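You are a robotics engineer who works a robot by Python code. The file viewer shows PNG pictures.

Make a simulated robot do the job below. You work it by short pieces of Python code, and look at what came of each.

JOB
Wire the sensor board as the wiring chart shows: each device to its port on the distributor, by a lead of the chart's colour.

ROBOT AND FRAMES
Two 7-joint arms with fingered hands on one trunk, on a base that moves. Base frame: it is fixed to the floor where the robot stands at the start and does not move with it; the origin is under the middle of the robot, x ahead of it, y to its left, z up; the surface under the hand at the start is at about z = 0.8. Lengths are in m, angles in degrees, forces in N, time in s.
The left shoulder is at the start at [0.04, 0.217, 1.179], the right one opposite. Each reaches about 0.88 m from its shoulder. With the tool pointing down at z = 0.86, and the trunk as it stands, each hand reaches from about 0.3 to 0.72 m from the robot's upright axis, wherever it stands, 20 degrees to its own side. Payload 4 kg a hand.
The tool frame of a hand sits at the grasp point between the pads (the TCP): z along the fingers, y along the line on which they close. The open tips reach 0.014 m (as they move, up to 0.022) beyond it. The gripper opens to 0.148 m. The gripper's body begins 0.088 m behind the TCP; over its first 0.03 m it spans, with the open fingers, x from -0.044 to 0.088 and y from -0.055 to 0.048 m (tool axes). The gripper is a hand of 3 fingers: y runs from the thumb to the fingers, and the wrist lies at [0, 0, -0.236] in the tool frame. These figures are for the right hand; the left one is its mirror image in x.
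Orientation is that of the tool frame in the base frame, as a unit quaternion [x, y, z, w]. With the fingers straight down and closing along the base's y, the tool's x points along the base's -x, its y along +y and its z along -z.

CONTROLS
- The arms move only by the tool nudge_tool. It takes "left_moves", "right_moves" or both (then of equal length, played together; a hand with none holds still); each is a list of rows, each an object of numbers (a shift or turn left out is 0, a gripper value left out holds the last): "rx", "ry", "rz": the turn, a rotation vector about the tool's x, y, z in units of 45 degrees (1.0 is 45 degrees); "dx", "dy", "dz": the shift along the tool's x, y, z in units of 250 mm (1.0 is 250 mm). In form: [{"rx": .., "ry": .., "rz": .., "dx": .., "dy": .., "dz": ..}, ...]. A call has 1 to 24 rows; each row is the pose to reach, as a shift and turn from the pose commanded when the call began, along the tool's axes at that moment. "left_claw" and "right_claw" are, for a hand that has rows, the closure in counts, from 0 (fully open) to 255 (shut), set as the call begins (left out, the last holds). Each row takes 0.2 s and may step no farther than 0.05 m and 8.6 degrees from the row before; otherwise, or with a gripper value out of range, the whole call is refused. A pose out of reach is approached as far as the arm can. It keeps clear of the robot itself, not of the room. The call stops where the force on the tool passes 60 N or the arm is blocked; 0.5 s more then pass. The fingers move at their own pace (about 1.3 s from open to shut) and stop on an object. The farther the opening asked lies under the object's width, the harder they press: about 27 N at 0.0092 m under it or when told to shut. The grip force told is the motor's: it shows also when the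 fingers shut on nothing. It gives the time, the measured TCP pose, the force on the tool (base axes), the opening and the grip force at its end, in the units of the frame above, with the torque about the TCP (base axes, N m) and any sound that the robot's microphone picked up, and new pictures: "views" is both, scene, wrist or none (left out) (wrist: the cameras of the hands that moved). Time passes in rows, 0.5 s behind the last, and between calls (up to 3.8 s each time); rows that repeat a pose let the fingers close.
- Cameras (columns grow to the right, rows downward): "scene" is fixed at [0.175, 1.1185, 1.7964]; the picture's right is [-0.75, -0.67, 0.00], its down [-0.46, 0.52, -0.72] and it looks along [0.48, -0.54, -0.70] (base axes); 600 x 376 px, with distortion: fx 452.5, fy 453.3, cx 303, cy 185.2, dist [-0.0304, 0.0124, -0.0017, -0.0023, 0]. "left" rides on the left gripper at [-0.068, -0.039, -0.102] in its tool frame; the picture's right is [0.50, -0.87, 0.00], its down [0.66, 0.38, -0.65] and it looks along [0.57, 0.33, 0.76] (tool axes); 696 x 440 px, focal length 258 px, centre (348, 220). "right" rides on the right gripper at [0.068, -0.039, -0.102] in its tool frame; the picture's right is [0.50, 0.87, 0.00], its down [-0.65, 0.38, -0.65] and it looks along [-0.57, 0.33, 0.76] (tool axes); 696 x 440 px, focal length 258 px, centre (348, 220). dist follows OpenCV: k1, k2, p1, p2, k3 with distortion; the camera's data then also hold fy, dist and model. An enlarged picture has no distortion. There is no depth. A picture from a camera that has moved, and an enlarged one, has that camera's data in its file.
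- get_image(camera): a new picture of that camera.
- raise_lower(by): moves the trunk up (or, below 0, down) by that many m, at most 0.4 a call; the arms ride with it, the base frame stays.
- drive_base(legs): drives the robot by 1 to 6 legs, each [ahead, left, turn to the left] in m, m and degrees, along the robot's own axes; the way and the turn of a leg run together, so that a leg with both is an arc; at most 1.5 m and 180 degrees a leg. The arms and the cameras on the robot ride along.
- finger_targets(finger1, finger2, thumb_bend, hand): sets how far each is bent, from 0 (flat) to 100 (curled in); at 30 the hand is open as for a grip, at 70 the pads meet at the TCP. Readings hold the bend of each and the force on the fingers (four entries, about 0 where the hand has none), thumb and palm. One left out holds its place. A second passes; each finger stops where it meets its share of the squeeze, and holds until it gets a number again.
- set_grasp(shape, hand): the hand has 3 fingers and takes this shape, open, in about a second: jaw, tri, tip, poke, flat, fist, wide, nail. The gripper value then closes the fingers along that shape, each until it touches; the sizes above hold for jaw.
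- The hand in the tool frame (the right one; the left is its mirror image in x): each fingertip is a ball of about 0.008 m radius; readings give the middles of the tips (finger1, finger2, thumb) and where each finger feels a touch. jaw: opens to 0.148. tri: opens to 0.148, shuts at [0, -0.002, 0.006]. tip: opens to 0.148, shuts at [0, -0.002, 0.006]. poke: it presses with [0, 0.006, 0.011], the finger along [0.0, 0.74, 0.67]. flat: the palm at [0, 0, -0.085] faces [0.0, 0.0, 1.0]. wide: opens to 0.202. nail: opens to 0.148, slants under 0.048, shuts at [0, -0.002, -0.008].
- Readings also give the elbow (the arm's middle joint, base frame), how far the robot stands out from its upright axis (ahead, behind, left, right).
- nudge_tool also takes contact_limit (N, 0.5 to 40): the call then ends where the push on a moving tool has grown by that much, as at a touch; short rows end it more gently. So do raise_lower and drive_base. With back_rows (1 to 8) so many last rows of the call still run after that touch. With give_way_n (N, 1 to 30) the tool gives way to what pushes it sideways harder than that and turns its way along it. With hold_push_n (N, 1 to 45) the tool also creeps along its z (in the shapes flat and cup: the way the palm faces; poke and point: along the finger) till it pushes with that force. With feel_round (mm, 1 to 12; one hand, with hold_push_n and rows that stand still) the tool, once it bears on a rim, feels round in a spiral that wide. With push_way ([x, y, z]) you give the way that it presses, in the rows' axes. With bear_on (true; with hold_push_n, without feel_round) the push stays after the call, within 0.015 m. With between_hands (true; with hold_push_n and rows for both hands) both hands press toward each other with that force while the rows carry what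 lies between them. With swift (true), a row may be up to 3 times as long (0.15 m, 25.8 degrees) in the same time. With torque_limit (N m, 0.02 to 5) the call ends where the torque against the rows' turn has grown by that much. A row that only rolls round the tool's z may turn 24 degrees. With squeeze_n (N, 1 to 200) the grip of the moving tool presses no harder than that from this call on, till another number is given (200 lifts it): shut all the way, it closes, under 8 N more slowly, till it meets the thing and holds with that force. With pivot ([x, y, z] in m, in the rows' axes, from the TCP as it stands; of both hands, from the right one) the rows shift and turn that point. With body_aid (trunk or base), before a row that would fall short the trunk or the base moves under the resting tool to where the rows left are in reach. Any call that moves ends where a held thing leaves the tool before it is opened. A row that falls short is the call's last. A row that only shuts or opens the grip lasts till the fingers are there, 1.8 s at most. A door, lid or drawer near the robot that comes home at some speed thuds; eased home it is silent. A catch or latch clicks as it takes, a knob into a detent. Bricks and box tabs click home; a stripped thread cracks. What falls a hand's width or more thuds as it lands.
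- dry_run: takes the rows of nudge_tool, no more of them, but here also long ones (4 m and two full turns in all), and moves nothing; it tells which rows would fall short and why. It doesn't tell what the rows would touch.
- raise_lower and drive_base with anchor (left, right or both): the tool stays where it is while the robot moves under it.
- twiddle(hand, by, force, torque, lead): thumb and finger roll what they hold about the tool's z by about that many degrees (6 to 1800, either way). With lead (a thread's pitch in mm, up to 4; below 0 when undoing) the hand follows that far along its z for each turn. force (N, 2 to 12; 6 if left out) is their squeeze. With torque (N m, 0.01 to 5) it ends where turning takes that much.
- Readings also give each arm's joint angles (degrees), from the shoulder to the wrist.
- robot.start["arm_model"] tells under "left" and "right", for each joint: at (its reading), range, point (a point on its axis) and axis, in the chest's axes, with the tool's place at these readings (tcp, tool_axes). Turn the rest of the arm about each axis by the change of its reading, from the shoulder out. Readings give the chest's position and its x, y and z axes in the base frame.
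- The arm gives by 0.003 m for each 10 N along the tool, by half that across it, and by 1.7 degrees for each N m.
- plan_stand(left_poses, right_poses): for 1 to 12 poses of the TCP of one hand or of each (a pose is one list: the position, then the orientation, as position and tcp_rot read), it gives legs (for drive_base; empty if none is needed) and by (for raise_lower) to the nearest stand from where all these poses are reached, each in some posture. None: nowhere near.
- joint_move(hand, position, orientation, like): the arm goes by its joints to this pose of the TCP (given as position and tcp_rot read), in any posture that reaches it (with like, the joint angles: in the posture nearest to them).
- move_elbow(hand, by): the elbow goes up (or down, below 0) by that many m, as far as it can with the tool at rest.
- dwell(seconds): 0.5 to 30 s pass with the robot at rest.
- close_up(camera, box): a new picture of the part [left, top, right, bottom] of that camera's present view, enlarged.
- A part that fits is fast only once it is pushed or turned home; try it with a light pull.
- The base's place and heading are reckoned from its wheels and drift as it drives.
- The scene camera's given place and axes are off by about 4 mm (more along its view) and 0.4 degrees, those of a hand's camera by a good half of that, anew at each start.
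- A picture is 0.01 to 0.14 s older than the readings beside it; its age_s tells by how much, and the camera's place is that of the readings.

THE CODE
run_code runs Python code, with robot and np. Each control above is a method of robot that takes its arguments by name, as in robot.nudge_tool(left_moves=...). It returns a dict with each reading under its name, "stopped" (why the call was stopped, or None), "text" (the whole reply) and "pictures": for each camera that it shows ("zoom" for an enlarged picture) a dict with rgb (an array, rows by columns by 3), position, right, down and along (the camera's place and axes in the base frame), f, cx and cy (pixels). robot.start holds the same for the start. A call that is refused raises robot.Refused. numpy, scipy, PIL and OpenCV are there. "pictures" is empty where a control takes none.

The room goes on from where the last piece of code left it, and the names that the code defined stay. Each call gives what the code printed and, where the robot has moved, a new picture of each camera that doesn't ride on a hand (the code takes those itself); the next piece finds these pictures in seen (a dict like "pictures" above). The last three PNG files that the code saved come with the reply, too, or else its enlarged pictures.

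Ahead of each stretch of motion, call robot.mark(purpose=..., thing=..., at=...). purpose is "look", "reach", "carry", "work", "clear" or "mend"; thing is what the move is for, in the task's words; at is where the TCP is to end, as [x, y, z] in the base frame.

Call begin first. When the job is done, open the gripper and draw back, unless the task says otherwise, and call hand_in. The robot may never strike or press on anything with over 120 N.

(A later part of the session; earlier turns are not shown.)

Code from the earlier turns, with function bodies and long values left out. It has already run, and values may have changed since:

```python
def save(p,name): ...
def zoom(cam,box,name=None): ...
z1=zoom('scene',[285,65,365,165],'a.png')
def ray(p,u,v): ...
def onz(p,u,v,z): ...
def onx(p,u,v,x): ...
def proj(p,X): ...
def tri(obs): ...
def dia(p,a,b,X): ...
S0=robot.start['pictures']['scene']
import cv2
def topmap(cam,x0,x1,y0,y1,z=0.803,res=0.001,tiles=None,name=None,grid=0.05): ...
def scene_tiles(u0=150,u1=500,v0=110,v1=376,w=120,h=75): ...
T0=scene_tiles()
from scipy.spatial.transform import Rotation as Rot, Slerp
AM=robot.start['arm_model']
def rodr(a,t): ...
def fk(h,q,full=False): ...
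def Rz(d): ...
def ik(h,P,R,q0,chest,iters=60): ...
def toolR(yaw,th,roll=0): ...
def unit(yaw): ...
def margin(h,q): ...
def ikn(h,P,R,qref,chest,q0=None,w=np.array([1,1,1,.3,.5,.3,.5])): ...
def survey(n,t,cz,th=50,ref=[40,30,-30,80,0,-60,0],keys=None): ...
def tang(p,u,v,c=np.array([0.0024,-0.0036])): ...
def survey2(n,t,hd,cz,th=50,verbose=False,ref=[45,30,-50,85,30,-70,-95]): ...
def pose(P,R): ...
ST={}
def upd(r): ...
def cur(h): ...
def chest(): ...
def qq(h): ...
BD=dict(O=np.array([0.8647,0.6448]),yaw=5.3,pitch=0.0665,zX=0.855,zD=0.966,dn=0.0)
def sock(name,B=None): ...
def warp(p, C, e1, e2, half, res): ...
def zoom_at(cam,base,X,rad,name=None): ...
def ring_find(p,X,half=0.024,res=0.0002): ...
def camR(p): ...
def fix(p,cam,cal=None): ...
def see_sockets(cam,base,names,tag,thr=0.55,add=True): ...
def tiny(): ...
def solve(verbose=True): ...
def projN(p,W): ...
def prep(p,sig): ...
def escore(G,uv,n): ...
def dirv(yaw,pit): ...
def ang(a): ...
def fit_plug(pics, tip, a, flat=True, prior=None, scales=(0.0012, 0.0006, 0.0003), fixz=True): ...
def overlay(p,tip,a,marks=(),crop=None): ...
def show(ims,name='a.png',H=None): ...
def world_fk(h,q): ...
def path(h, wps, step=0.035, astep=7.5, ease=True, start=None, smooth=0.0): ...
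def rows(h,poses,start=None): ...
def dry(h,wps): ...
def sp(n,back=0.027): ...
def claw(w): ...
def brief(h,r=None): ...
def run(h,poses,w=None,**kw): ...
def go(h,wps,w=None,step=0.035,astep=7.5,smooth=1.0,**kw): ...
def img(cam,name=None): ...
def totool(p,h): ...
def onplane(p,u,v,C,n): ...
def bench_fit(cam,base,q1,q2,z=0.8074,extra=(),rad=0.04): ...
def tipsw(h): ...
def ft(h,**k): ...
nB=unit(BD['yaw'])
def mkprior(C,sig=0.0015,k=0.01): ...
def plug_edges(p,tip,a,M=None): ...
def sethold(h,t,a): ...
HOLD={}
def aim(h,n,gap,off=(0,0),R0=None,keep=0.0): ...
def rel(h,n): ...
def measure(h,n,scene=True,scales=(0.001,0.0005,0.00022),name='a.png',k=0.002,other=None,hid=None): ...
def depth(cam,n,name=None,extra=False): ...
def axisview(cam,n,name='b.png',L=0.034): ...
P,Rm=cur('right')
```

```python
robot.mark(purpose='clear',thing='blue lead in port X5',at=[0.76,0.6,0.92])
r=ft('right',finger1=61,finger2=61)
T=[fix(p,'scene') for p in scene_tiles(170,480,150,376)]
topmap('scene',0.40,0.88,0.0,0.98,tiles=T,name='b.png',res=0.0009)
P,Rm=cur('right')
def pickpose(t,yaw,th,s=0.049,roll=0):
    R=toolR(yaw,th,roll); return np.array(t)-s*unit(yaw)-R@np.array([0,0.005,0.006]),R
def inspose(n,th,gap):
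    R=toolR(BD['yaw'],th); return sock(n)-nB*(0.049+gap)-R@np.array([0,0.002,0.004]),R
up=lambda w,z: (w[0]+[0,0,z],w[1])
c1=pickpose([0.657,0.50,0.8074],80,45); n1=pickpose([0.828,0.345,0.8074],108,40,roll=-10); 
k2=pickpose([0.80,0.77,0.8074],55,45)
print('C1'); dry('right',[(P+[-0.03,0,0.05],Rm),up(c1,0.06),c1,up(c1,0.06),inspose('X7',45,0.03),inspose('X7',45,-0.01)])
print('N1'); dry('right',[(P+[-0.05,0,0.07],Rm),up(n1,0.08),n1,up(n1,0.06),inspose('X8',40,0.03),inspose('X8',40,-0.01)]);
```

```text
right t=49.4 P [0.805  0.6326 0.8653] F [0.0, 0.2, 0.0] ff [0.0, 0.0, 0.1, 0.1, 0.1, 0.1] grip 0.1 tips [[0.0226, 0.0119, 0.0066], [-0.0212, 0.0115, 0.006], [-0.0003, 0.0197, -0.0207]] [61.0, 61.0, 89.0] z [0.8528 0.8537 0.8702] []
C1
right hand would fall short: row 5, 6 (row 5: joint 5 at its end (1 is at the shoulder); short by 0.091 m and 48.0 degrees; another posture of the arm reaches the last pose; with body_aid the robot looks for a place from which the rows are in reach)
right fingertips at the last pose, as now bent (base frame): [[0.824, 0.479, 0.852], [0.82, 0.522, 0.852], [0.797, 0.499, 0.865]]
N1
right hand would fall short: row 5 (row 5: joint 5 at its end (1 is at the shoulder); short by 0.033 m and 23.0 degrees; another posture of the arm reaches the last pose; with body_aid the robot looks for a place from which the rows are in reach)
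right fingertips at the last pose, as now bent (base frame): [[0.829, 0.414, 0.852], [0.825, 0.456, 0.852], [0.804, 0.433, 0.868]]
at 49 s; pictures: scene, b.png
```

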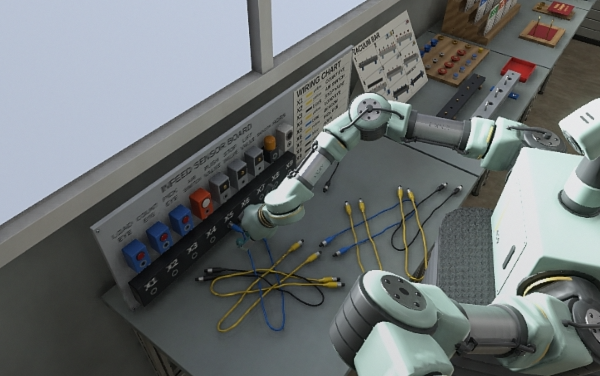

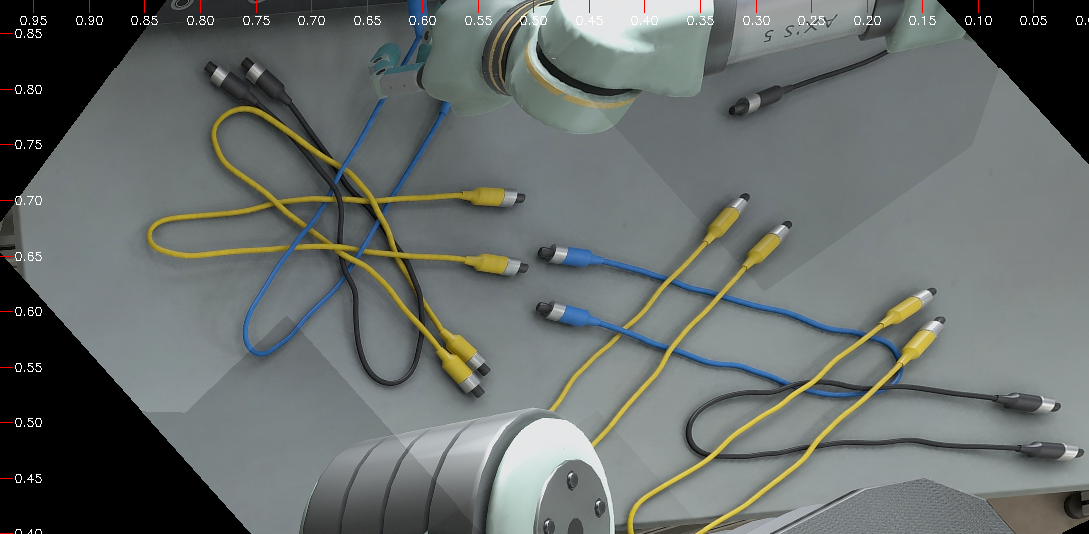

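```python
def track(h,wps,q0,ch,start,n=8,verbose=True,names=None):
    # follow a Cartesian path, using the elbow to keep off the limits
    q=np.array(q0,float); P0,R0=start; rg=np.array(AM[h]['range']); cp,cR=ch
    for k,(P1,R1) in enumerate(wps):
        sl=Slerp([0,1],Rot.from_matrix([R0,R1])); worst=0; mm=999
        for s in np.linspace(0,1,n+1)[1:]:
            q,e=ikn(h,P0+(P1-P0)*s,sl(s).as_matrix(),q,ch,w=np.zeros(7)); worst=max(worst,e); mm=min(mm,margin(h,q))
        el=cp+cR@fk(h,q,True)[2][3]
        if verbose: print('  ',(names[k] if names else k),q.round().astype(int).tolist(),'err %.3f margin %.0f'%(worst,mm),'el',el.round(2))
        P0,R0=P1,R1
    return q
cp,cR=chest()
for dz in (0,-0.12):
    print('trunk',dz); ch=(cp+[0,0,dz],cR)
    track('right',[(P+[-0.03,0,0.05],Rm),up(c1,0.06),c1,inspose('X7',45,0.03),inspose('X7',45,-0.01),up(n1,0.08),n1,inspose('X8',40,0.03),inspose('X8',40,-0.01),inspose('X9',45,0.0),inspose('D9',45,0.0),inspose('D7',45,0.0)],qq('right'),ch,(P+[0,0,dz],Rm),names='up c1+ c1 X7 X7 n1+ n1 X8 X8 X9 D9 D7'.split())
tiny()
```

```text
trunk 0
   up [101, 9, -124, 82, -135, 77, 85] err 0.000 margin 23 el [0.62 0.37 1.23]
   c1+ [68, 66, -91, 123, -128, 38, 3] err 0.000 margin 3 el [0.58 0.02 1.11]
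   c1 [61, 63, -92, 118, -134, 32, 5] err 0.000 margin 21 el [0.58 0.03 1.08]
   X7 [101, 23, -136, 105, -162, 80, 106] err 0.109 margin 0 el [0.64 0.28 1.22]
   X7 [99, 24, -134, 96, -158, 73, 100] err 0.000 margin 3 el [0.65 0.27 1.21]
   n1+ [82, 60, -98, 59, -65, 78, -123] err 0.014 margin 0 el [0.6  0.05 1.14]
   n1 [72, 55, -96, 50, -59, 74, -131] err 0.000 margin 41 el [0.61 0.08 1.1 ]
   X8 [101, 36, -133, 110, -161, 77, 97] err 0.013 margin 0 el [0.65 0.2  1.21]
   X8 [100, 36, -131, 101, -156, 70, 92] err 0.000 margin 4 el [0.65 0.2  1.21]
   X9 [104, 42, -142, 110, -164, 70, 103] err 0.032 margin 0 el [0.64 0.15 1.22]
   D9 [114, 50, -131, 116, -157, 79, 82] err 0.024 margin 0 el [0.62 0.11 1.26]
   D7 [112, 27, -130, 104, -149, 79, 90] err 0.000 margin 8 el [0.63 0.25 1.28]
trunk -0.12
   up [114, 10, -120, 83, -125, 82, 74] err 0.000 margin 23 el [0.6  0.35 1.19]
   c1+ [117, 65, -127, 129, -109, 34, 7] err 0.000 margin 15 el [0.58 0.02 1.12]
   c1 [106, 64, -126, 127, -123, 29, 15] err 0.000 margin 15 el [0.59 0.03 1.09]
   X7 [114, 27, -130, 111, -150, 83, 93] err 0.000 margin 2 el [0.63 0.25 1.18]
   X7 [112, 28, -129, 102, -147, 78, 88] err 0.000 margin 15 el [0.63 0.24 1.16]
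   n1+ [107, 61, -117, 63, -61, 85, -119] err 0.000 margin 14 el [0.6  0.05 1.1 ]
   n1 [96, 61, -115, 62, -56, 77, -123] err 0.000 margin 30 el [0.6  0.05 1.06]
   X8 [115, 39, -128, 115, -147, 81, 84] err 0.000 margin 14 el [0.63 0.17 1.17]
   X8 [113, 39, -127, 106, -143, 77, 78] err 0.000 margin 18 el [0.63 0.17 1.16]
   X9 [115, 50, -130, 116, -156, 79, 81] err 0.000 margin 8 el [0.62 0.1  1.15]
   D9 [128, 50, -127, 114, -141, 84, 66] err 0.000 margin 10 el [0.59 0.09 1.2 ]
   D7 [121, 30, -121, 103, -138, 87, 73] err 0.000 margin 21 el [0.61 0.22 1.21]
at 49 s; pictures: t.png
```

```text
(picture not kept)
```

```python
p=fix(zoom('scene',[80,210,180,320],'a.png'),'scene')
p2=fix(zoom('scene',[270,40,390,200],'b.png'),'scene')
def toB(X): return Rz(-BD['yaw'])@(np.array(X)-np.r_[BD['O'],0])
def fromB(n,t,z): return np.r_[BD['O'],0]+Rz(BD['yaw'])@np.array([n,t,z])
z1f=fix(z1,'scene')
print('bottom edge of board',[toB(onz(z1f,*q,0.8)).round(3) for q in [(381,222),(300,297),(215,370)]])
```

```text
bottom edge of board [array([ 0.034, -0.652,  0.8  ]), array([ 0.031, -0.507,  0.8  ]), array([ 0.033, -0.377,  0.8  ])]
at 49 s; pictures: a.png, b.png
```

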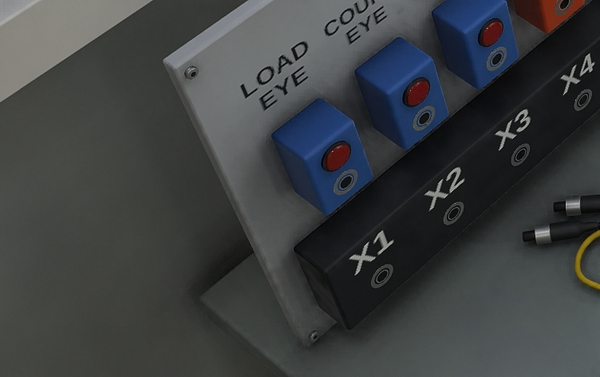

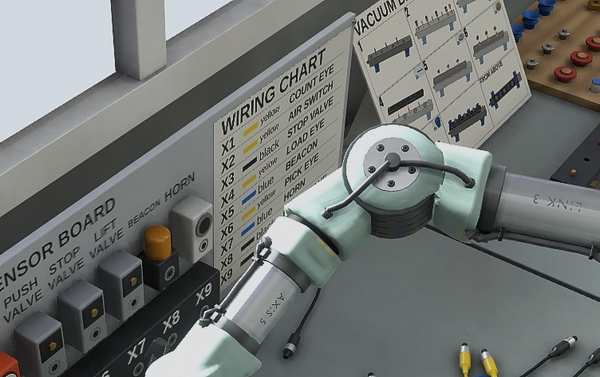

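```python
def onn(p,u,v,n): return toB(onplane(p,u,v,fromB(n,0,0),nB)).round(3)
print('plate corner',onn(p,172,66,0.032),onn(p,307,347,0.032),'dist',onn(p,328,270,0),onn(p,349,330,0),onn(p,296,250,0.032),'dev',onn(p,357,119,0),onn(p,372,182,0),onn(p,328,214,0), 'plate right',onn(p2,355,14,0.032))
DONE=['X5']
def boxes():
    B=[('plate',[0.032,-0.66,0.8],[0.045,0.345,1.125]),('dist',[0,-0.30,0.83],[0.032,0.30,0.91]),('bench',[-0.46,-1.5,0.76],[0.15,0.36,0.8])]
    for i in range(1,10): B.append(('dev%d'%i,[-0.004,(5-i)*0.066-0.021,0.955],[0.032,(5-i)*0.066+0.021,1.025]))
    for n in DONE:
        c=toB(sock(n)); B.append(('plug'+n,[-0.047,c[1]-0.007,c[2]-0.007],[0,c[1]+0.007,c[2]+0.007]))
    return B
def hand_spheres(h,r=0.023):
    m=1 if h=='right' else -1; S=[]
    for nm,az in (('f1',30),('f2',150),('th',-90)):
        e=np.array([m*np.cos(np.radians(az)),np.sin(np.radians(az)),0])
        pts=[(r,0.006),(0.020+0.7*r,-0.018),(0.042+0.4*r,-0.045),(0.037,-0.09)]
        for k in range(3):
            for s in (0,0.5): S.append((nm+str(k),e*(pts[k][0]*(1-s)+pts[k+1][0]*s)+[0,0,pts[k][1]*(1-s)+pts[k+1][1]*s],0.009 if k==0 and s==0 else 0.0105))
    S+=[('palm',np.array([0,0,-0.115]),0.05),('wrist',np.array([0,0,-0.17]),0.042),('wrist2',np.array([0,0,-0.236]),0.06),('cam',np.array([m*0.073,-0.042,-0.109]),0.017)]
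    return S
def clear(h,P,R,r=0.023,skip=(),top=3,extra=()):
    out=[]
    for nm,c,rad in hand_spheres(h,r):
        X=toB(P+R@c)
        for bn,lo,hi in boxes():
            if bn in skip or (bn=='bench' and nm in('f10','f20')): continue
            out.append((np.linalg.norm(np.maximum(0,np.maximum(np.array(lo)-X,X-np.array(hi))))-rad,nm,bn))
        for bn,(t,a) in extra:
            d=P+R@c-t; s=np.clip(-d@a,0.012,0.04); s2=np.clip(-d@a,0.0,0.056)
            out.append((min(np.linalg.norm(d+a*s)-0.007,np.linalg.norm(d+a*s2)-0.0036)-rad,nm,bn))
    out.sort(); seen=[];res=[]
    for d,nm,bn in out:
        if (nm[:2],bn) in seen: continue
        seen.append((nm[:2],bn)); res.append('%s-%s %.0f'%(nm,bn,d*1000))
        if len(res)>=top: break
    return res
T0f=[fix(q,'scene') for q in T0]
def best_tile(T,X):
    def m(p):
        u,v=proj(p,X); h,w=p['rgb'].shape[:2]; return min(u,v,w-u,h-v)
    return max(T,key=m)
def scene_fit(T,t,yaw,z=0.8074):
    t=np.array([t[0],t[1],z]); a=unit(yaw); p=best_tile(T,t-0.027*a)
    t,a,s=fit_plug([p],t,a,scales=(0.003,0.0015,0.0007)); c=proj(p,t-0.027*a).astype(int); im=overlay(p,t,a)
    im=cv2.copyMakeBorder(im,100,100,100,100,0)[c[1]:c[1]+200,c[0]:c[0]+200]; print(t,np.round(ang(a)[0],1),round(s,2)); return (t,a),im
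N1,i1=scene_fit(T0f,(0.822,0.343),108); N2,i2=scene_fit(T0f,(0.778,0.325),108); show([i1,i2],H=300)
def pick2(pl,yaw,th,s=0.049,roll=0,side=0):
    R=toolR(yaw,th,roll); return pl[0]-s*pl[1]+unit(yaw+90)*side+[0,0,0.001]-R@np.array([0,0.005,0.006]),R
for yaw,th,roll in ((108,40,0),(90,40,0),(80,40,0),(80,45,0),(80,45,-5),(90,45,-7)):
    print(yaw,th,roll,clear('right',*pick2(N1,yaw,th,roll=roll),extra=[('N2',N2)],top=4))
```

```text
plate corner [0.032 0.319 1.115] [0.032 0.319 0.807] dist [0.    0.296 0.907] [0.    0.299 0.836] [0.032 0.298 0.904] dev [0.    0.242 1.013] [0.    0.247 0.951] [0.    0.282 0.955] plate right [ 0.032 -0.643  1.113]
[0.8228 0.3426 0.8074] 111.2 0.51
[0.7781 0.3257 0.8074] 110.9 0.51
108 40 0 ['wrist2-plate -18', 'cam-plate -17', 'f11-bench 8', 'f21-bench 8']
90 40 0 ['cam-plate -10', 'f21-N2 2', 'f11-bench 8', 'f21-bench 8']
80 40 0 ['cam-plate -2', 'f21-N2 -0', 'f11-bench 8', 'f21-bench 8']
80 45 0 ['f21-N2 -2', 'cam-plate 1', 'f11-bench 6', 'f21-bench 6']
80 45 -5 ['f21-N2 -5', 'f21-bench 3', 'f11-bench 8', 'cam-plate 11']
90 45 -7 ['f21-N2 -2', 'f21-bench 2', 'cam-plate 5', 'f11-bench 9']
at 49 s; pictures: a.png
```

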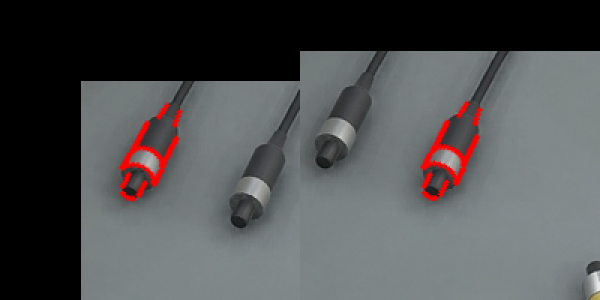

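```python
C1,i1=scene_fit(T,(0.652,0.497),80)
TH=45; c1=pick2(C1,ang(C1[1])[0],45)
P,Rm=cur('right'); wp=[(P+[-0.015,0,0.05],Rm),up(c1,0.18)]
rr=robot.dry_run(right_moves=rows('right',wp)); print(rr['text'].split('\n')[0])
if 'every row' in rr['text']:
    robot.mark(purpose='reach',thing='plug of the second blue lead for X7',at=c1[0].tolist())
    r=go('right',wp,step=0.03)
    r=upd(robot.raise_lower(by=-0.12)); brief('right',r); print(ST['chest position'],c1[0])
    R6=img('right','a.png')
else: tiny()
```

```text
[0.6525 0.4978 0.8074] 80.9 0.52
every row is in reach
right t=53.4 stop: None P [0.6433 0.4464 0.9957] yaw/pit 80.8 0.2 F [0.8, -0.5, 1.1] w 0.0181 grip 0.0 ff [0.0, 0.0, 0.0, 0.1, 0.1, 0.0] q [115, 67, -124, 130, -109, 36, 4] el [0.5735, 0.0109, 1.2341]
   ! right joints allow a turn about the tool's z of: [170.0, -180.0]
right t=55.4 stop: None P [0.6426 0.4472 0.8788] yaw/pit 80.8 0.2 F [-0.8, -0.5, 0.1] w 0.0181 grip 0.0 ff [0.0, 0.0, 0.0, 0.0, 0.0, 0.0] q [116, 67, -124, 130, -108, 36, 4] el [0.5727, 0.0128, 1.1149]
[0.1509, 0.4051, 1.0562] [0.6446 0.4487 0.8162]
at 55 s; pictures: scene, a.png
```

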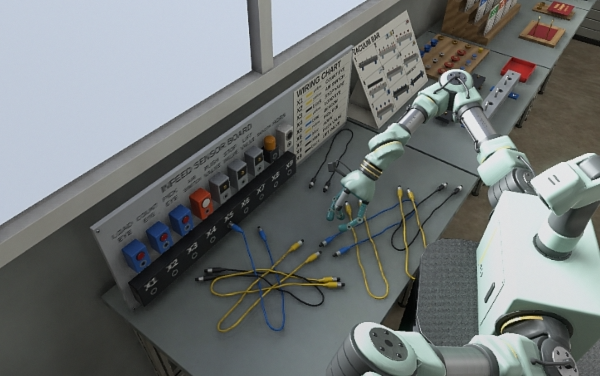

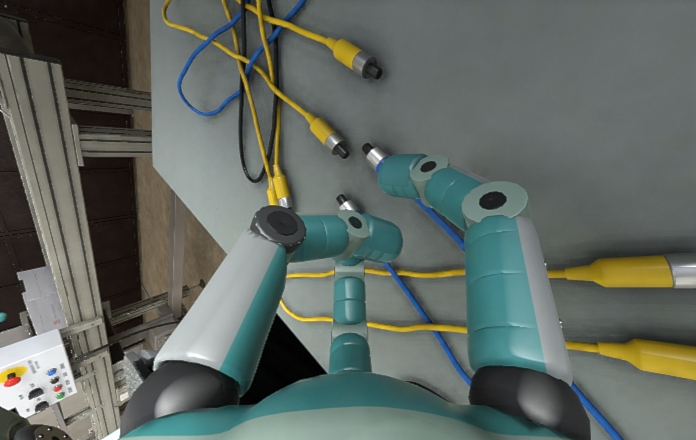

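```python
def refit(h,pl,scene=True,fixz=True,base=None):
    base=fix(base or img(h),h); c=pl[0]-0.025*pl[1]; pics=[fix(zoom_at(h,base,c,0.035),h)]
    if scene: pics.append(fix(zoom_at('scene',fix(S0,'scene'),c,0.04),'scene'))
    t,a,s=fit_plug(pics,*pl,scales=(0.002,0.001,0.0005),fixz=fixz); print('plug',t,'yaw %.1f score %.2f moved'%(ang(a)[0],s),np.round((t-pl[0])*1000,1))
    return (t,a),[overlay(p,t,a) for p in pics]
C1,ims=refit('right',C1); show(ims,'b.png',H=280)
c1=pick2(C1,ang(C1[1])[0],45); print(clear('right',*c1))
r=go('right',[up(c1,0.02)],w=0.030,step=0.012)
print(ST['right_fingertips'])
r=go('right',[up(c1,-0.001)],step=0.004,contact_limit=7)
print('err',cur('right')[0]-c1[0],ST['right_fingertips'],tipsw('right')[:,2])
zoom('right',[240,90,470,270],'a.png');
```

```text
plug [0.6501 0.4979 0.8074] yaw 83.9 score 0.77 moved [-2.4  0.1  0. ]
['f11-bench 6', 'f21-bench 6', 'th0-bench 19']
right t=56.9 stop: None P [0.6448 0.4486 0.8347] yaw/pit 83.8 -0.4 F [0.1, 0.0, 0.2] w 0.0305 grip 0.0 ff [0.0, 0.0, 0.0, 0.0, 0.1, 0.0] q [108, 66, -124, 127, -109, 32, 0] el [0.5812, 0.0191, 1.0922]
   ! right joints allow a turn about the tool's z of: [180.0, -180.0]
[[0.0204, 0.0103, 0.0062], [-0.0196, 0.011, 0.0061], [0.0001, -0.0235, 0.0062]]
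right t=59.1 stop: stopped in row 6 (right hand): the force on the tool changed by as much as was asked; the commanded pose now lies on the row's line, as far along as the tool got P [0.645  0.4482 0.8207] yaw/pit 84.3 0.1 F [-0.6, 0.2, 5.4] w 0.0296 grip 0.1 ff [2.3, 2.2, 0.0, 0.0, 0.0, 0.0] q [105, 66, -124, 126, -109, 29, -2] el [0.5845, 0.0236, 1.0876]
   ! right_touch: [[0.0149, 0.0145, 0.0149], [-0.0151, 0.0141, 0.0155], -]
   ! right joints allow a turn about the tool's z of: [180.0, -190.0]
   ! stopped in row 6 (right hand): the force on the tool changed by as much as was asked; the commanded pose now lies on the row's line, as far along as the tool got
err [ 0.0002 -0.0002  0.0045] [[0.0194, 0.0106, 0.0063], [-0.0187, 0.0106, 0.0061], [0.0001, -0.0235, 0.0062]] [0.8087 0.8089 0.833 ]
at 59 s; pictures: scene, b.png, a.png
```

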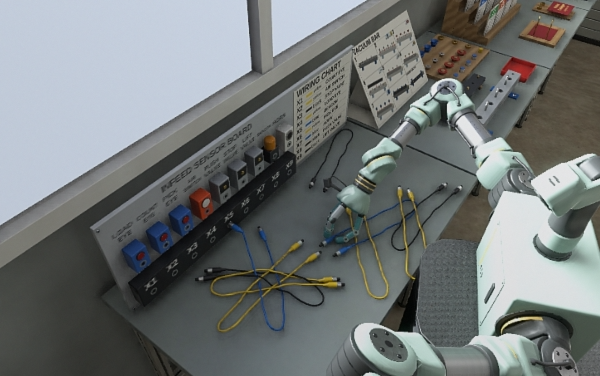

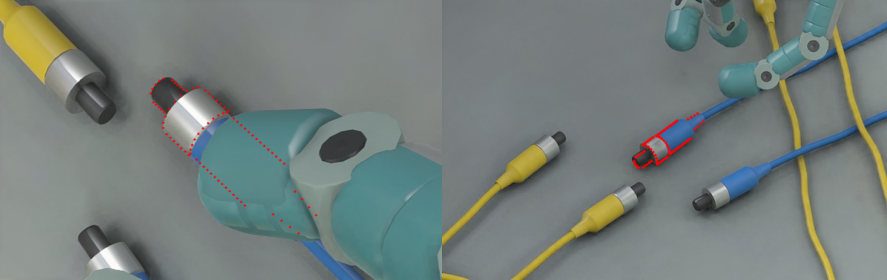

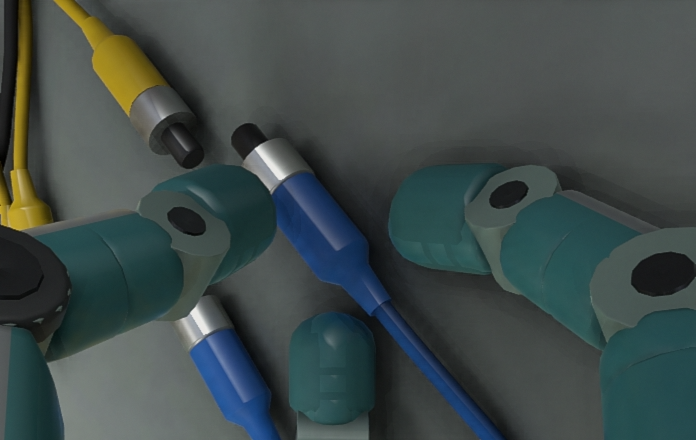

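```python
r=ft('right',finger1=71,finger2=71); i1=zoom('right',[270,110,440,250])['rgb']
r=ft('right',finger1=77,finger2=77); i2=zoom('right',[270,110,440,250])['rgb']
show([np.asarray(i1).astype(np.uint8),np.asarray(i2).astype(np.uint8)])
```

```text
right t=60.1 P [0.6449 0.4482 0.8191] F [0.0, -0.3, 2.6] ff [1.5, 1.5, 0.1, 0.0, 0.0, 0.0] grip 1.2 tips [[0.0151, 0.0051, 0.0093], [-0.0149, 0.0052, 0.0082], [0.0001, -0.0235, 0.0062]] [65.0, 65.0, 62.0] z [0.8089 0.8096 0.8314] ['right_touch: [[0.0126, 0.0085, 0.0188], [-0.0133, 0.0093, 0.0179], -]']
right t=61.2 P [0.6464 0.4469 0.8188] F [0.2, -1.0, 0.4] ff [3.3, 3.4, 0.0, 0.0, 0.1, 0.0] grip 2.5 tips [[0.0076, 0.0021, 0.0061], [-0.0084, 0.0015, 0.0059], [0.0001, -0.0235, 0.0062]] [70.0, 70.0, 62.0] z [0.813  0.8136 0.831 ] ['right_touch: [[0.0024, 0.0034, 0.009], [-0.0026, 0.0041, 0.0091], -]']
at 61 s; pictures: scene, a.png
```

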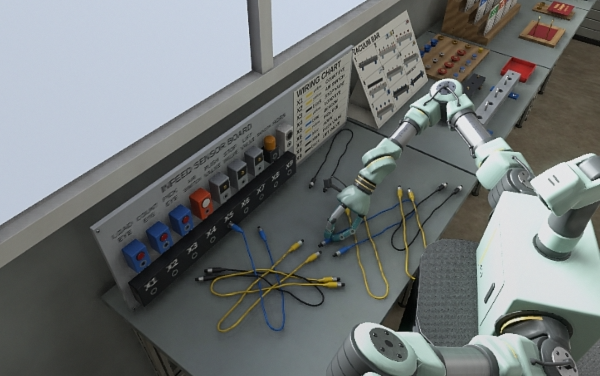

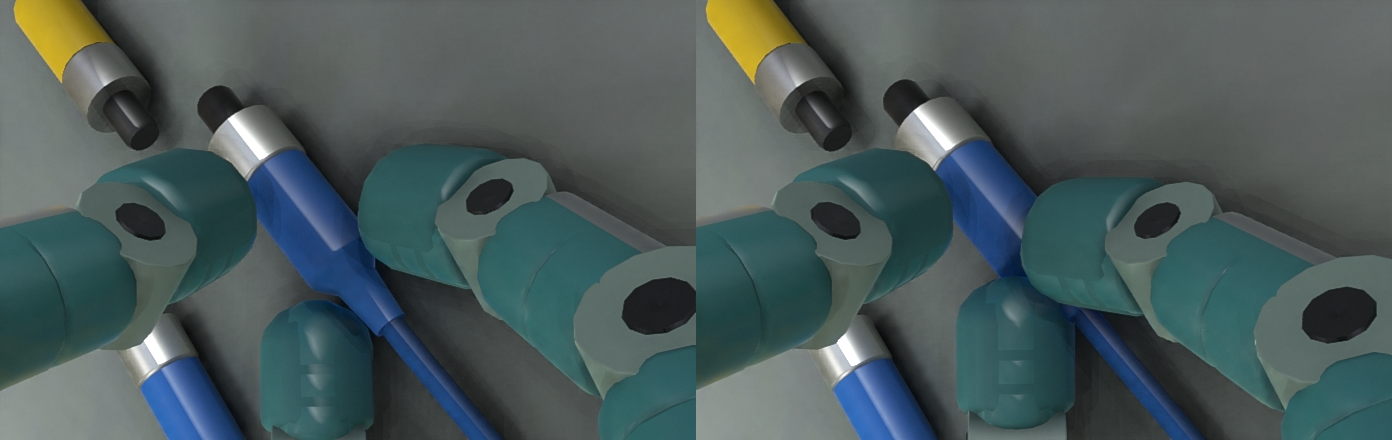

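```python
r=ft('right',finger1=83,finger2=83); i1=zoom('right',[270,110,440,250])['rgb']
P,Rm=cur('right')
robot.mark(purpose='carry',thing='second blue lead to port X7',at=inspose('X7',45,0.0)[0].tolist())
if min(ST['right_finger forces'][:2])>5:
    r=go('right',[(P+[0.004,0.008,0.025],Rm)],step=0.01); print(ST['right_fingertips'])
i2=zoom('right',[270,110,440,250])['rgb']
show([np.asarray(i1).astype(np.uint8),np.asarray(i2).astype(np.uint8)])
zoom_at('scene',fix(S0,'scene'),cur('right')[0],0.05,'b.png');
```

```text
right t=62.1 P [0.6465 0.4468 0.8187] F [0.0, 0.0, -0.3] ff [7.0, 7.3, 0.1, 0.1, 0.0, 0.0] grip 7.2 tips [[0.0071, -0.0006, 0.0039], [-0.0067, -0.0002, 0.0038], [0.0001, -0.0235, 0.0062]] [71.0, 71.0, 62.0] z [0.8164 0.8162 0.8309] ['right_touch: [[0.0043, 0.002, 0.0109], [-0.0031, 0.0026, 0.0124], -]']
right t=63.4 stop: None P [0.6495 0.4564 0.8436] yaw/pit 84.3 -0.0 F [0.1, -0.3, 0.1] w 0.0095 grip 7.9 ff [7.5, 7.4, 0.0, 0.0, 0.1, 0.0] q [108, 65, -122, 126, -105, 32, -3] el [0.5865, 0.0232, 1.0977]
   ! right_touch: [[0.0041, 0.0024, 0.0118], [-0.0032, 0.003, 0.0111], -]
   ! right joints allow a turn about the tool's z of: [180.0, -180.0]
[[0.0074, 0.0013, 0.004], [-0.0067, -0.0002, 0.0038], [0.0001, -0.0235, 0.0062]]
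at 63 s; pictures: scene, a.png, b.png
```

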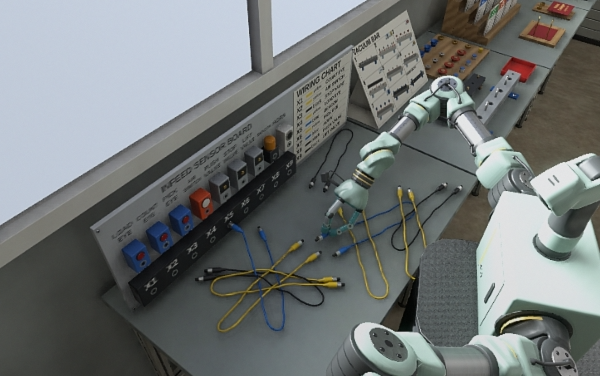

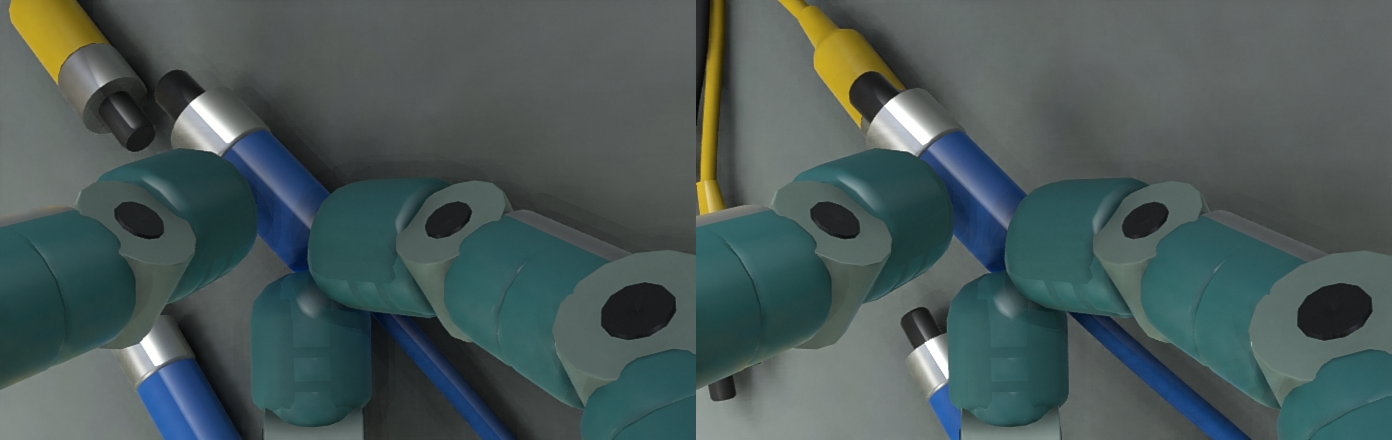

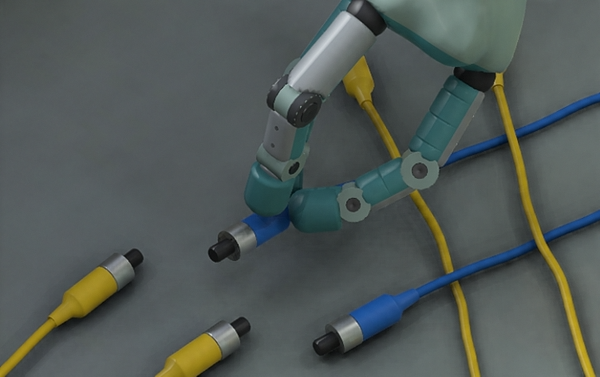

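```python
P,Rm=cur('right'); a0=Rm@np.array([0,-0.707,0.707]); sethold('right',P+Rm@np.array([0,0.002,0.011])+a0*0.047,a0)
b=measure('right','X7',scales=(0.002,0.001,0.0005,0.00025),k=0.0005)
tt,at=HOLD['right']; print('pitch',ang(Rm@at),'axis at s=.047',tt-at*0.047)
Rx=toolR(BD['yaw'],45)
wp=[aim('right','X7',0.03,R0=Rx),aim('right','X7',-0.012,R0=Rx)]
rr=robot.dry_run(right_moves=rows('right',wp)); print(rr['text'].split('\n')[0]); print(clear('right',*wp[1]))
```

```text
was [-210.5   22.5  -25.9   79.3   -0. ] now (n,t,z mm, yaw, pitch) [-208.    22.9  -21.    78.2    7.3] score 0.85 tool [ 0.0024 -0.0353  0.0414] [ 0.0184 -0.7912  0.6113]
pitch (np.float64(83.23137783840974), np.float64(7.274661736475006)) axis at s=.047 [0.0016 0.0019 0.0126]
every row is in reach
['th0-dist 10', 'th2-dev7 19', 'f10-dist 37']
at 63 s; pictures: scene, a.png
```

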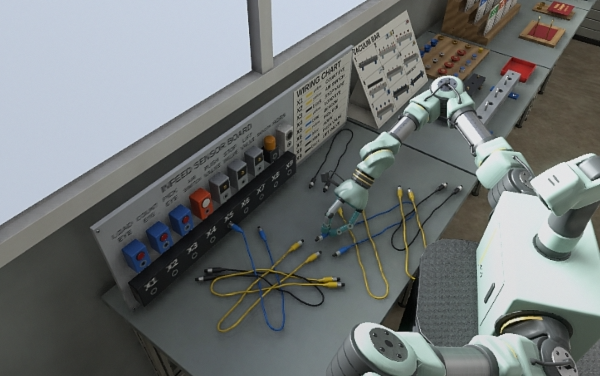

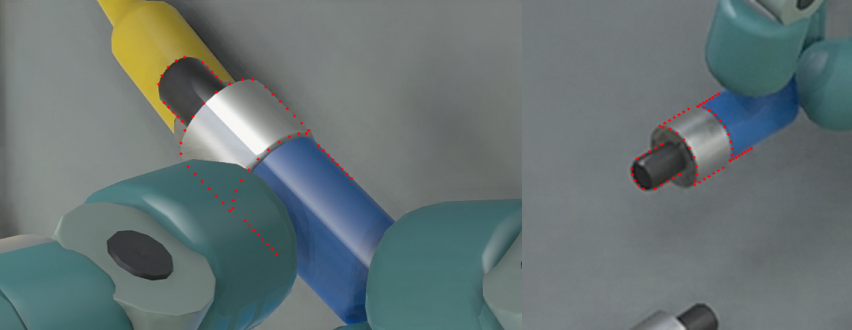

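```python
r=go('right',[aim('right','X7',0.012,R0=Rx)],step=0.018,astep=6)
print(ST['right_fingertips'])
b=measure('right','X7',k=0.0005)
```

```text
right t=67.5 stop: None P [0.8021 0.5013 0.871 ] yaw/pit 5.9 -7.0 F [-0.8, -0.7, -0.8] w 0.0097 grip 7.5 ff [7.3, 7.3, 0.0, 0.1, 0.1, 0.1] q [106, 34, -112, 104, -146, 90, 72] el [0.6402, 0.2147, 1.1307]
   ! right_touch: [[0.0024, 0.0033, 0.0109], [-0.0028, 0.0012, 0.0114], -]
   ! right joints allow a turn about the tool's z of: [120.0, -270.0]
[[0.0074, 0.0013, 0.004], [-0.0067, -0.0002, 0.0038], [0.0001, -0.0235, 0.0062]]
was [-11.2  -0.1  -0.1  -0.2   0.3] now (n,t,z mm, yaw, pitch) [-10.7   1.7   4.6   1.2   5.4] score 0.57 tool [ 0.0006 -0.0386  0.0379] [-0.0057 -0.8419  0.5396]
at 68 s; pictures: scene, a.png
```

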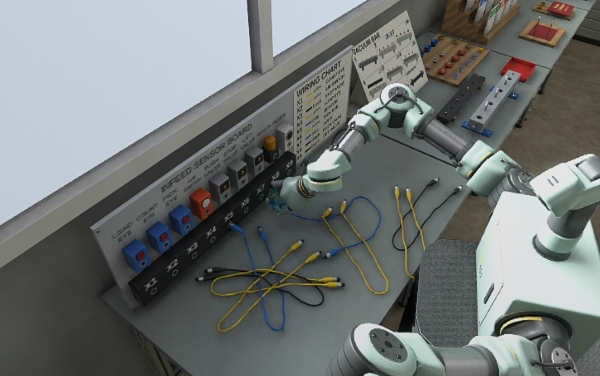

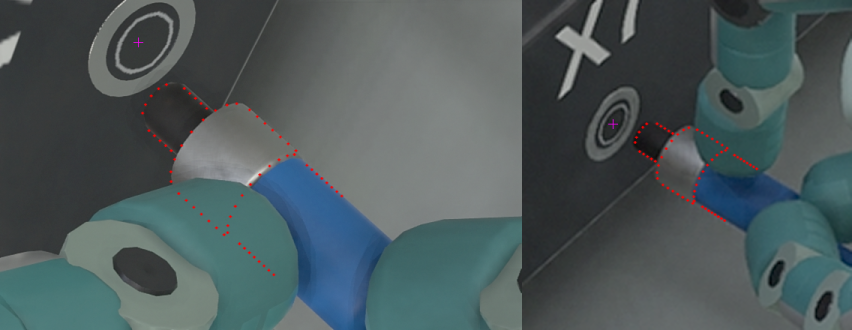

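```python
def ringshift(cam,base,n):
    X=sock(n); p=fix(zoom_at(cam,base,X,0.026),cam); Y,s=ring_find(p,X,half=0.017)
    d=Y-X
    if s<0.45 or np.linalg.norm(d)>0.005: print('ring not found',round(s,2),d); return np.zeros(3)
    v=X-p['position']; v/=np.linalg.norm(v); d=d-(d@v)*v
    return -d
def measure(h,n,scene=True,scales=(0.0015,0.0007,0.00025),name='a.png',k=0.0005,other=None,ring=True):
    P,Rm=cur(h); tt,at=HOLD[h]; t0=P+Rm@tt; a0=Rm@at
    base=fix(img(h),h); pics=[fix(zoom_at(h,base,t0-a0*0.014,0.026),h)]
    if ring:
        d=ringshift(h,base,n); pics[0]['position']=pics[0]['position']+d; print('cam shift',np.round(d*1000,1),end=' ')
    if scene: pics.append(fix(zoom_at('scene',fix(S0,'scene'),t0-a0*0.016,0.03),'scene'))
    if other: pics.append(fix(zoom_at(other,fix(img(other),other),t0-a0*0.016,0.03),other))
    for p in pics: p['smax']=0.036
    t,a,s=fit_plug(pics,t0,a0,flat=False,prior=mkprior(t0-a0*0.047,k=k),scales=scales)
    old=rel(h,n); sethold(h,t,a); print('was',old,'now (n,t,z,yaw,pitch)',rel(h,n),'score %.2f'%s,'boot in tool',np.round(1000*(HOLD[h][0]-0.047*HOLD[h][1]),1),'th %.0f'%np.degrees(np.arcsin(HOLD[h][1][2])))
    ims=[overlay(pics[0],t,a,[sock(n)])]
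    for p in pics[1:]:
        c=proj(p,t0-a0*0.012).astype(int); q=dict(p); x0=int(np.clip(c[0]-80,0,p['rgb'].shape[1]-160)); y0=int(np.clip(c[1]-80,0,p['rgb'].shape[0]-160))
        q['rgb']=cv2.resize(np.asarray(p['rgb']).astype(np.uint8)[y0:y0+160,x0:x0+160],None,fx=2.75,fy=2.75,interpolation=cv2.INTER_CUBIC); q['f']=p['f']*2.75; q['cx']=(p['cx']-x0+.5)*2.75-.5; q['cy']=(p['cy']-y0+.5)*2.75-.5
        ims.append(overlay(q,t,a,[sock(n)]))
    show(ims,name,H=330); return base
b=measure('right','X7',name='b.png')
w1=aim('right','X7',0.005,keep=1); w2=aim('right','X7',-0.0065,keep=1); print(clear('right',*aim('right','X7',-0.010,keep=1)))
robot.mark(purpose='work',thing='second blue lead into port X7',at=aim('right','X7',-0.010,keep=1)[0].tolist())
ps=path('right',[w1],0.004,2.5,ease=False)+path('right',[w2],0.003,ease=False,start=w1)
r=run('right',ps,contact_limit=5); print(rel('right','X7'))
show([axisview('right','X7',None),axisview('scene','X7',None)])
```

```text
cam shift [0.5 0.3 0.6] was [-10.7   1.7   4.6   1.2   5.4] now (n,t,z,yaw,pitch) [-10.3   2.    4.9   1.2   4.9] score 0.63 boot in tool [ 0.5  0.3 12.3] th 33
['th0-dist 12', 'th2-dev7 19', 'f20-dist 41']
right t=69.1 stop: None P [0.8167 0.5011 0.8719] yaw/pit 4.9 -11.2 F [-3.8, -1.1, 0.6] w 0.0103 grip 9.9 ff [9.3, 9.9, 0.0, 0.1, 0.1, 0.0] q [105, 33, -110, 97, -140, 89, 66] el [0.6432, 0.2198, 1.1252]
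   ! right_touch: [[0.0043, 0.0029, 0.0115], [-0.0041, 0.0017, 0.0134], -]
   ! right joints allow a turn about the tool's z of: [130.0, -250.0]
[ 3.6 -0.4  1.8  0.1  0.7]
at 69 s; pictures: scene, b.png, a.png
```

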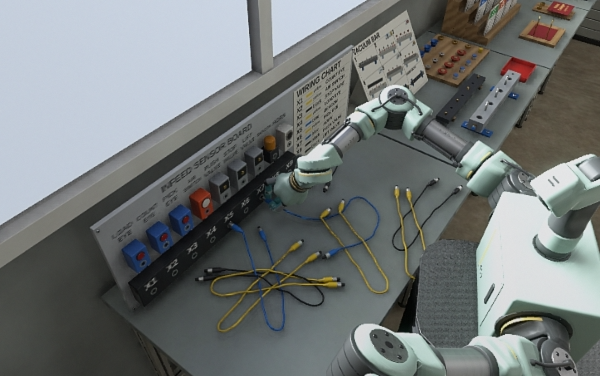

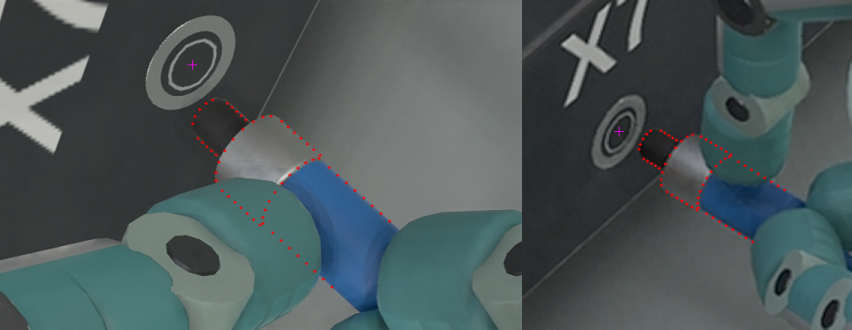

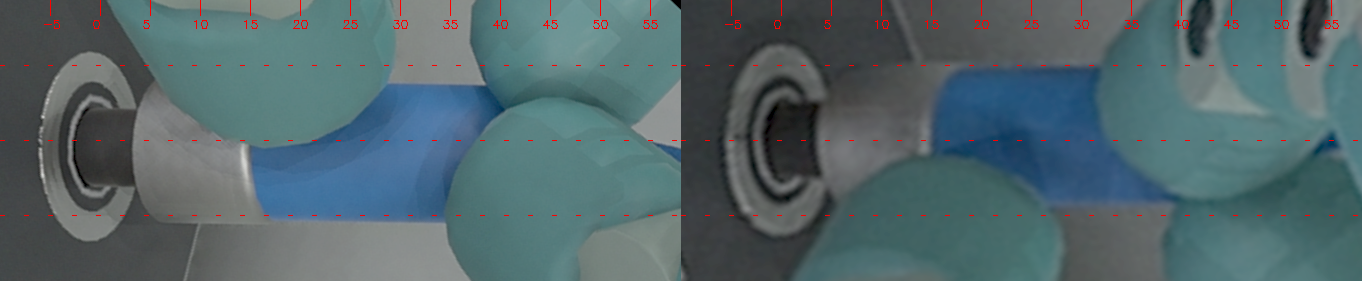

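```python
def push(h,L,rise=0.25,side=0.0,dz=0.0,limit=20,step=0.003):
    P,Rm=cur(h); n=int(np.ceil(L/step)); tB=unit(BD['yaw']+90)
    r=run(h,[(P+nB*s+tB*side*min(1,2*s/L)+[0,0,rise*s+dz*min(1,2*s/L)],Rm) for s in np.linspace(0,L,n+1)[1:]],contact_limit=limit)
    F=np.array(ST[h+'_force']); print('   F(n,t,z)',np.round(Rz(-BD['yaw'])@F,1),ST[h+'_fingertips'][:2]); return r
r=push('right',0.012)
if 'snap' not in r['text'] and abs(ST['right_force'][2])<3 and min(ST['right_finger forces'][:2])>5:
    i0=axisview('right','X7',None); r=push('right',0.011,limit=12)
show([axisview('right','X7',None),axisview('scene','X7',None)])
```

```text
right t=70.3 stop: None P [0.8244 0.5015 0.8735] yaw/pit 4.9 -11.8 F [-13.9, -1.1, 0.0] w 0.0155 grip 11.1 ff [12.0, 11.0, 0.0, 0.0, 0.0, 0.1] q [104, 33, -110, 94, -139, 88, 64] el [0.6399, 0.2213, 1.1286]
   ! right_touch: [[0.0061, 0.0061, 0.0135], [-0.005, 0.0065, 0.0143], -]
   ! right joints allow a turn about the tool's z of: [130.0, -250.0]
   F(n,t,z) [-13.9   0.1   0. ] [[0.0074, 0.0061, 0.0063], [-0.0068, 0.0056, 0.0061]]
right t=72.5 stop: stopped in row 4 (right hand): the force on the tool changed by as much as was asked; the commanded pose now lies on the row's line, as far along as the tool got P [0.8288 0.5029 0.8746] yaw/pit 5.1 -12.3 F [-10.0, -1.6, 0.2] w 0.0148 grip 9.9 ff [9.6, 8.6, 0.0, 0.0, 0.1, 0.0] q [104, 33, -110, 93, -138, 88, 62] el [0.6418, 0.219, 1.1261]
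   ! right_touch: [[0.0079, 0.0033, 0.0131], [-0.0043, 0.0044, 0.0128], -]
   ! right joints allow a turn about the tool's z of: [130.0, -250.0]
   ! stopped in row 4 (right hand): the force on the tool changed by as much as was asked; the commanded pose now lies on the row's line, as far along as the tool got
   F(n,t,z) [-10.1  -0.7   0.2] [[0.0081, 0.0065, 0.0044], [-0.0068, 0.0051, 0.0053]]
at 72 s; pictures: scene, a.png
```

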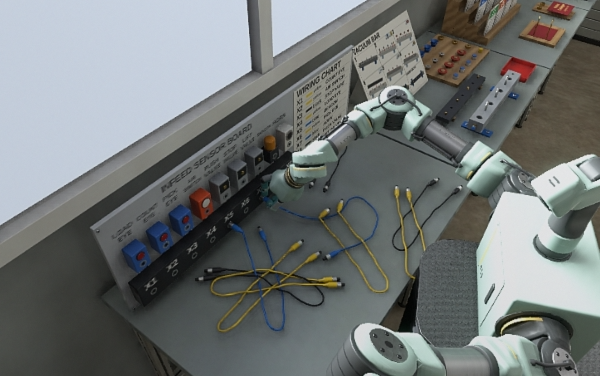

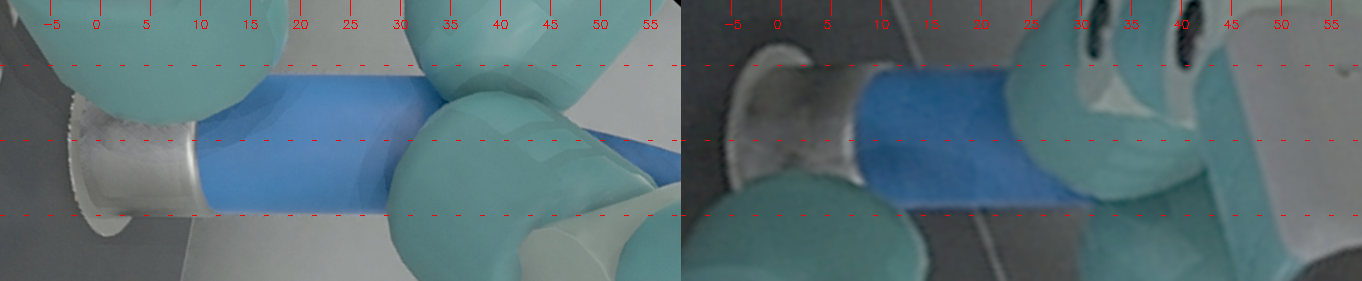

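```python
print([l for l in r['text'].split('\n') if 'heard' in l])
r=push('right',0.008,rise=0.2,limit=12)
show([axisview('right','X7',None),axisview('scene','X7',None)])
```

```text
[]
right t=73.5 stop: None P [0.8318 0.5043 0.8768] yaw/pit 5.1 -12.0 F [-18.8, -0.6, 3.7] w 0.0179 grip 14.0 ff [13.4, 14.6, 0.1, 0.1, 0.1, 0.0] q [104, 33, -109, 92, -137, 87, 61] el [0.6415, 0.2208, 1.1286]
   ! right_touch: [[0.0074, 0.0072, 0.0148], [-0.0062, 0.0071, 0.0135], -]
   ! right joints allow a turn about the tool's z of: [130.0, -250.0]
   F(n,t,z) [-18.8   1.    3.7] [[0.0085, 0.0094, 0.0058], [-0.0074, 0.0075, 0.0061]]
at 74 s; pictures: scene, a.png
```

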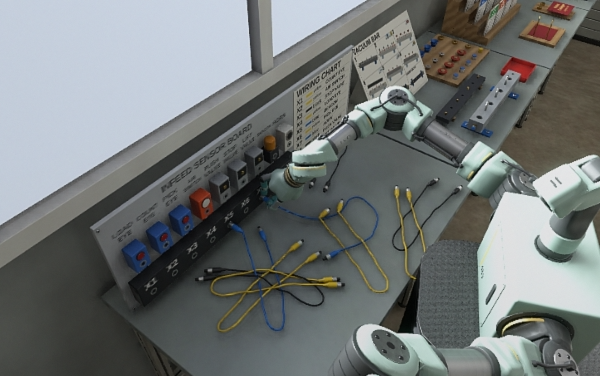

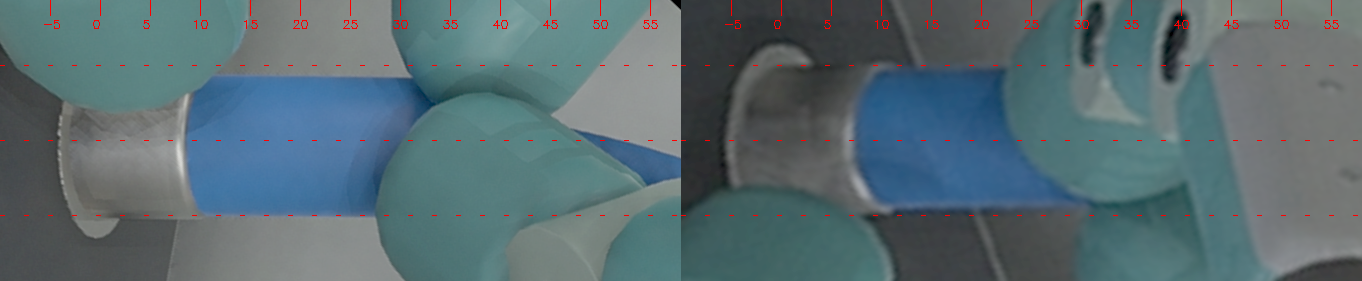

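```python
def tug(h,L=0.021,drop=0.22):
    P,Rm=cur(h); r=run(h,[(P-nB*s*L+[0,0,-drop*s*L],Rm) for s in (0.35,0.7,0.9,1)]); print('   F(n,t,z)',np.round(Rz(-BD['yaw'])@np.array(ST[h+'_force']),1)); return r
r=tug('right',0.022)
show([axisview('right','X7',None),axisview('scene','X7',None)])
```

```text
right t=74.9 stop: None P [0.8187 0.5011 0.8707] yaw/pit 5.1 -11.1 F [1.5, 0.4, 0.1] w 0.0094 grip 6.7 ff [6.3, 6.2, 0.0, 0.0, 0.0, 0.1] q [104, 33, -110, 97, -140, 89, 65] el [0.6456, 0.2157, 1.1239]
   ! right_touch: [[0.0031, 0.003, 0.011], [-0.0015, 0.0029, 0.0119], -]
   ! right joints allow a turn about the tool's z of: [130.0, -250.0]
   F(n,t,z) [1.5 0.3 0.1]
at 75 s; pictures: scene, a.png
```

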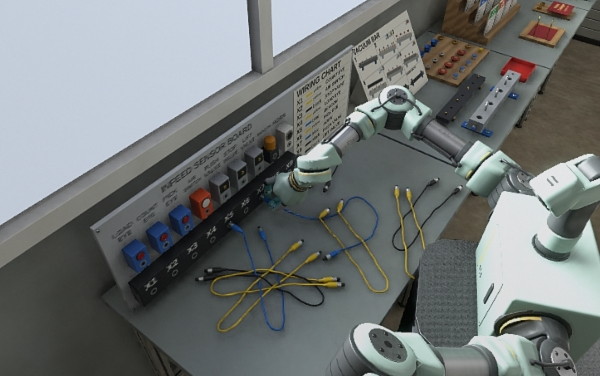

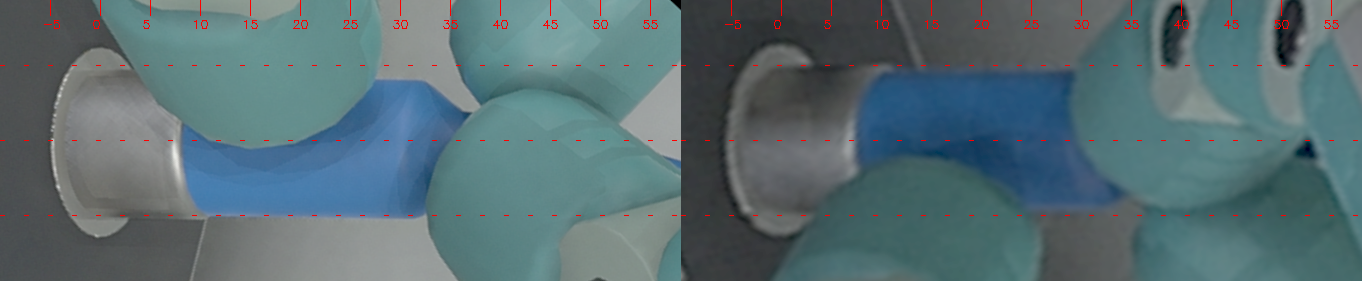

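```python
P,Rm=cur('right'); r=run('right',[(P-nB*s,Rm) for s in (0.003,0.005)])
i1=axisview('scene','X7',None)
robot.mark(purpose='clear',thing='second blue lead in port X7',at=(P+[-0.03,0,0.05]).tolist())
P,Rm=cur('right'); r=run('right',[(P,Rm),(P+[0,0,0.004],Rm),(P+[-0.005,0,0.02],Rm),(P+[-0.015,-0.003,0.045],Rm)],w=0.030)
DONE.append('X7')
show([i1,axisview('scene','X7',None)])
def benchmap(name='b.png',x0=0.40,x1=0.90,y0=0.0,y1=0.98,res=0.0009):
    global T
    T=[fix(p,'scene') for p in scene_tiles(150,480,130,376)]; topmap('scene',x0,x1,y0,y1,tiles=T,name=name,res=res)
benchmap()
```

```text
right t=75.9 stop: stopped in row 2 (right hand): the held thing left the tool; the commanded pose is now the measured one P [0.8146 0.5009 0.8716] yaw/pit 5.1 -11.1 F [1.6, 0.4, -1.1] w 0.0092 grip 0.0 ff [0.0, 0.0, 0.0, 0.1, 0.1, 0.0] q [105, 34, -110, 98, -141, 89, 66] el [0.6433, 0.2154, 1.1244]
   ! right joints allow a turn about the tool's z of: [120.0, -260.0]
   ! stopped in row 2 (right hand): the held thing left the tool; the commanded pose is now the measured one
right t=78.1 stop: None P [0.7994 0.4968 0.9142] yaw/pit 5.1 -11.2 F [0.6, -0.2, 0.4] w 0.0308 grip 0.1 ff [0.1, 0.0, 0.0, 0.1, 0.0, 0.0] q [110, 34, -109, 101, -138, 94, 64] el [0.6365, 0.2048, 1.1561]
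   ! right joints allow a turn about the tool's z of: [130.0, -250.0]
at 78 s; pictures: scene, a.png, b.png
```

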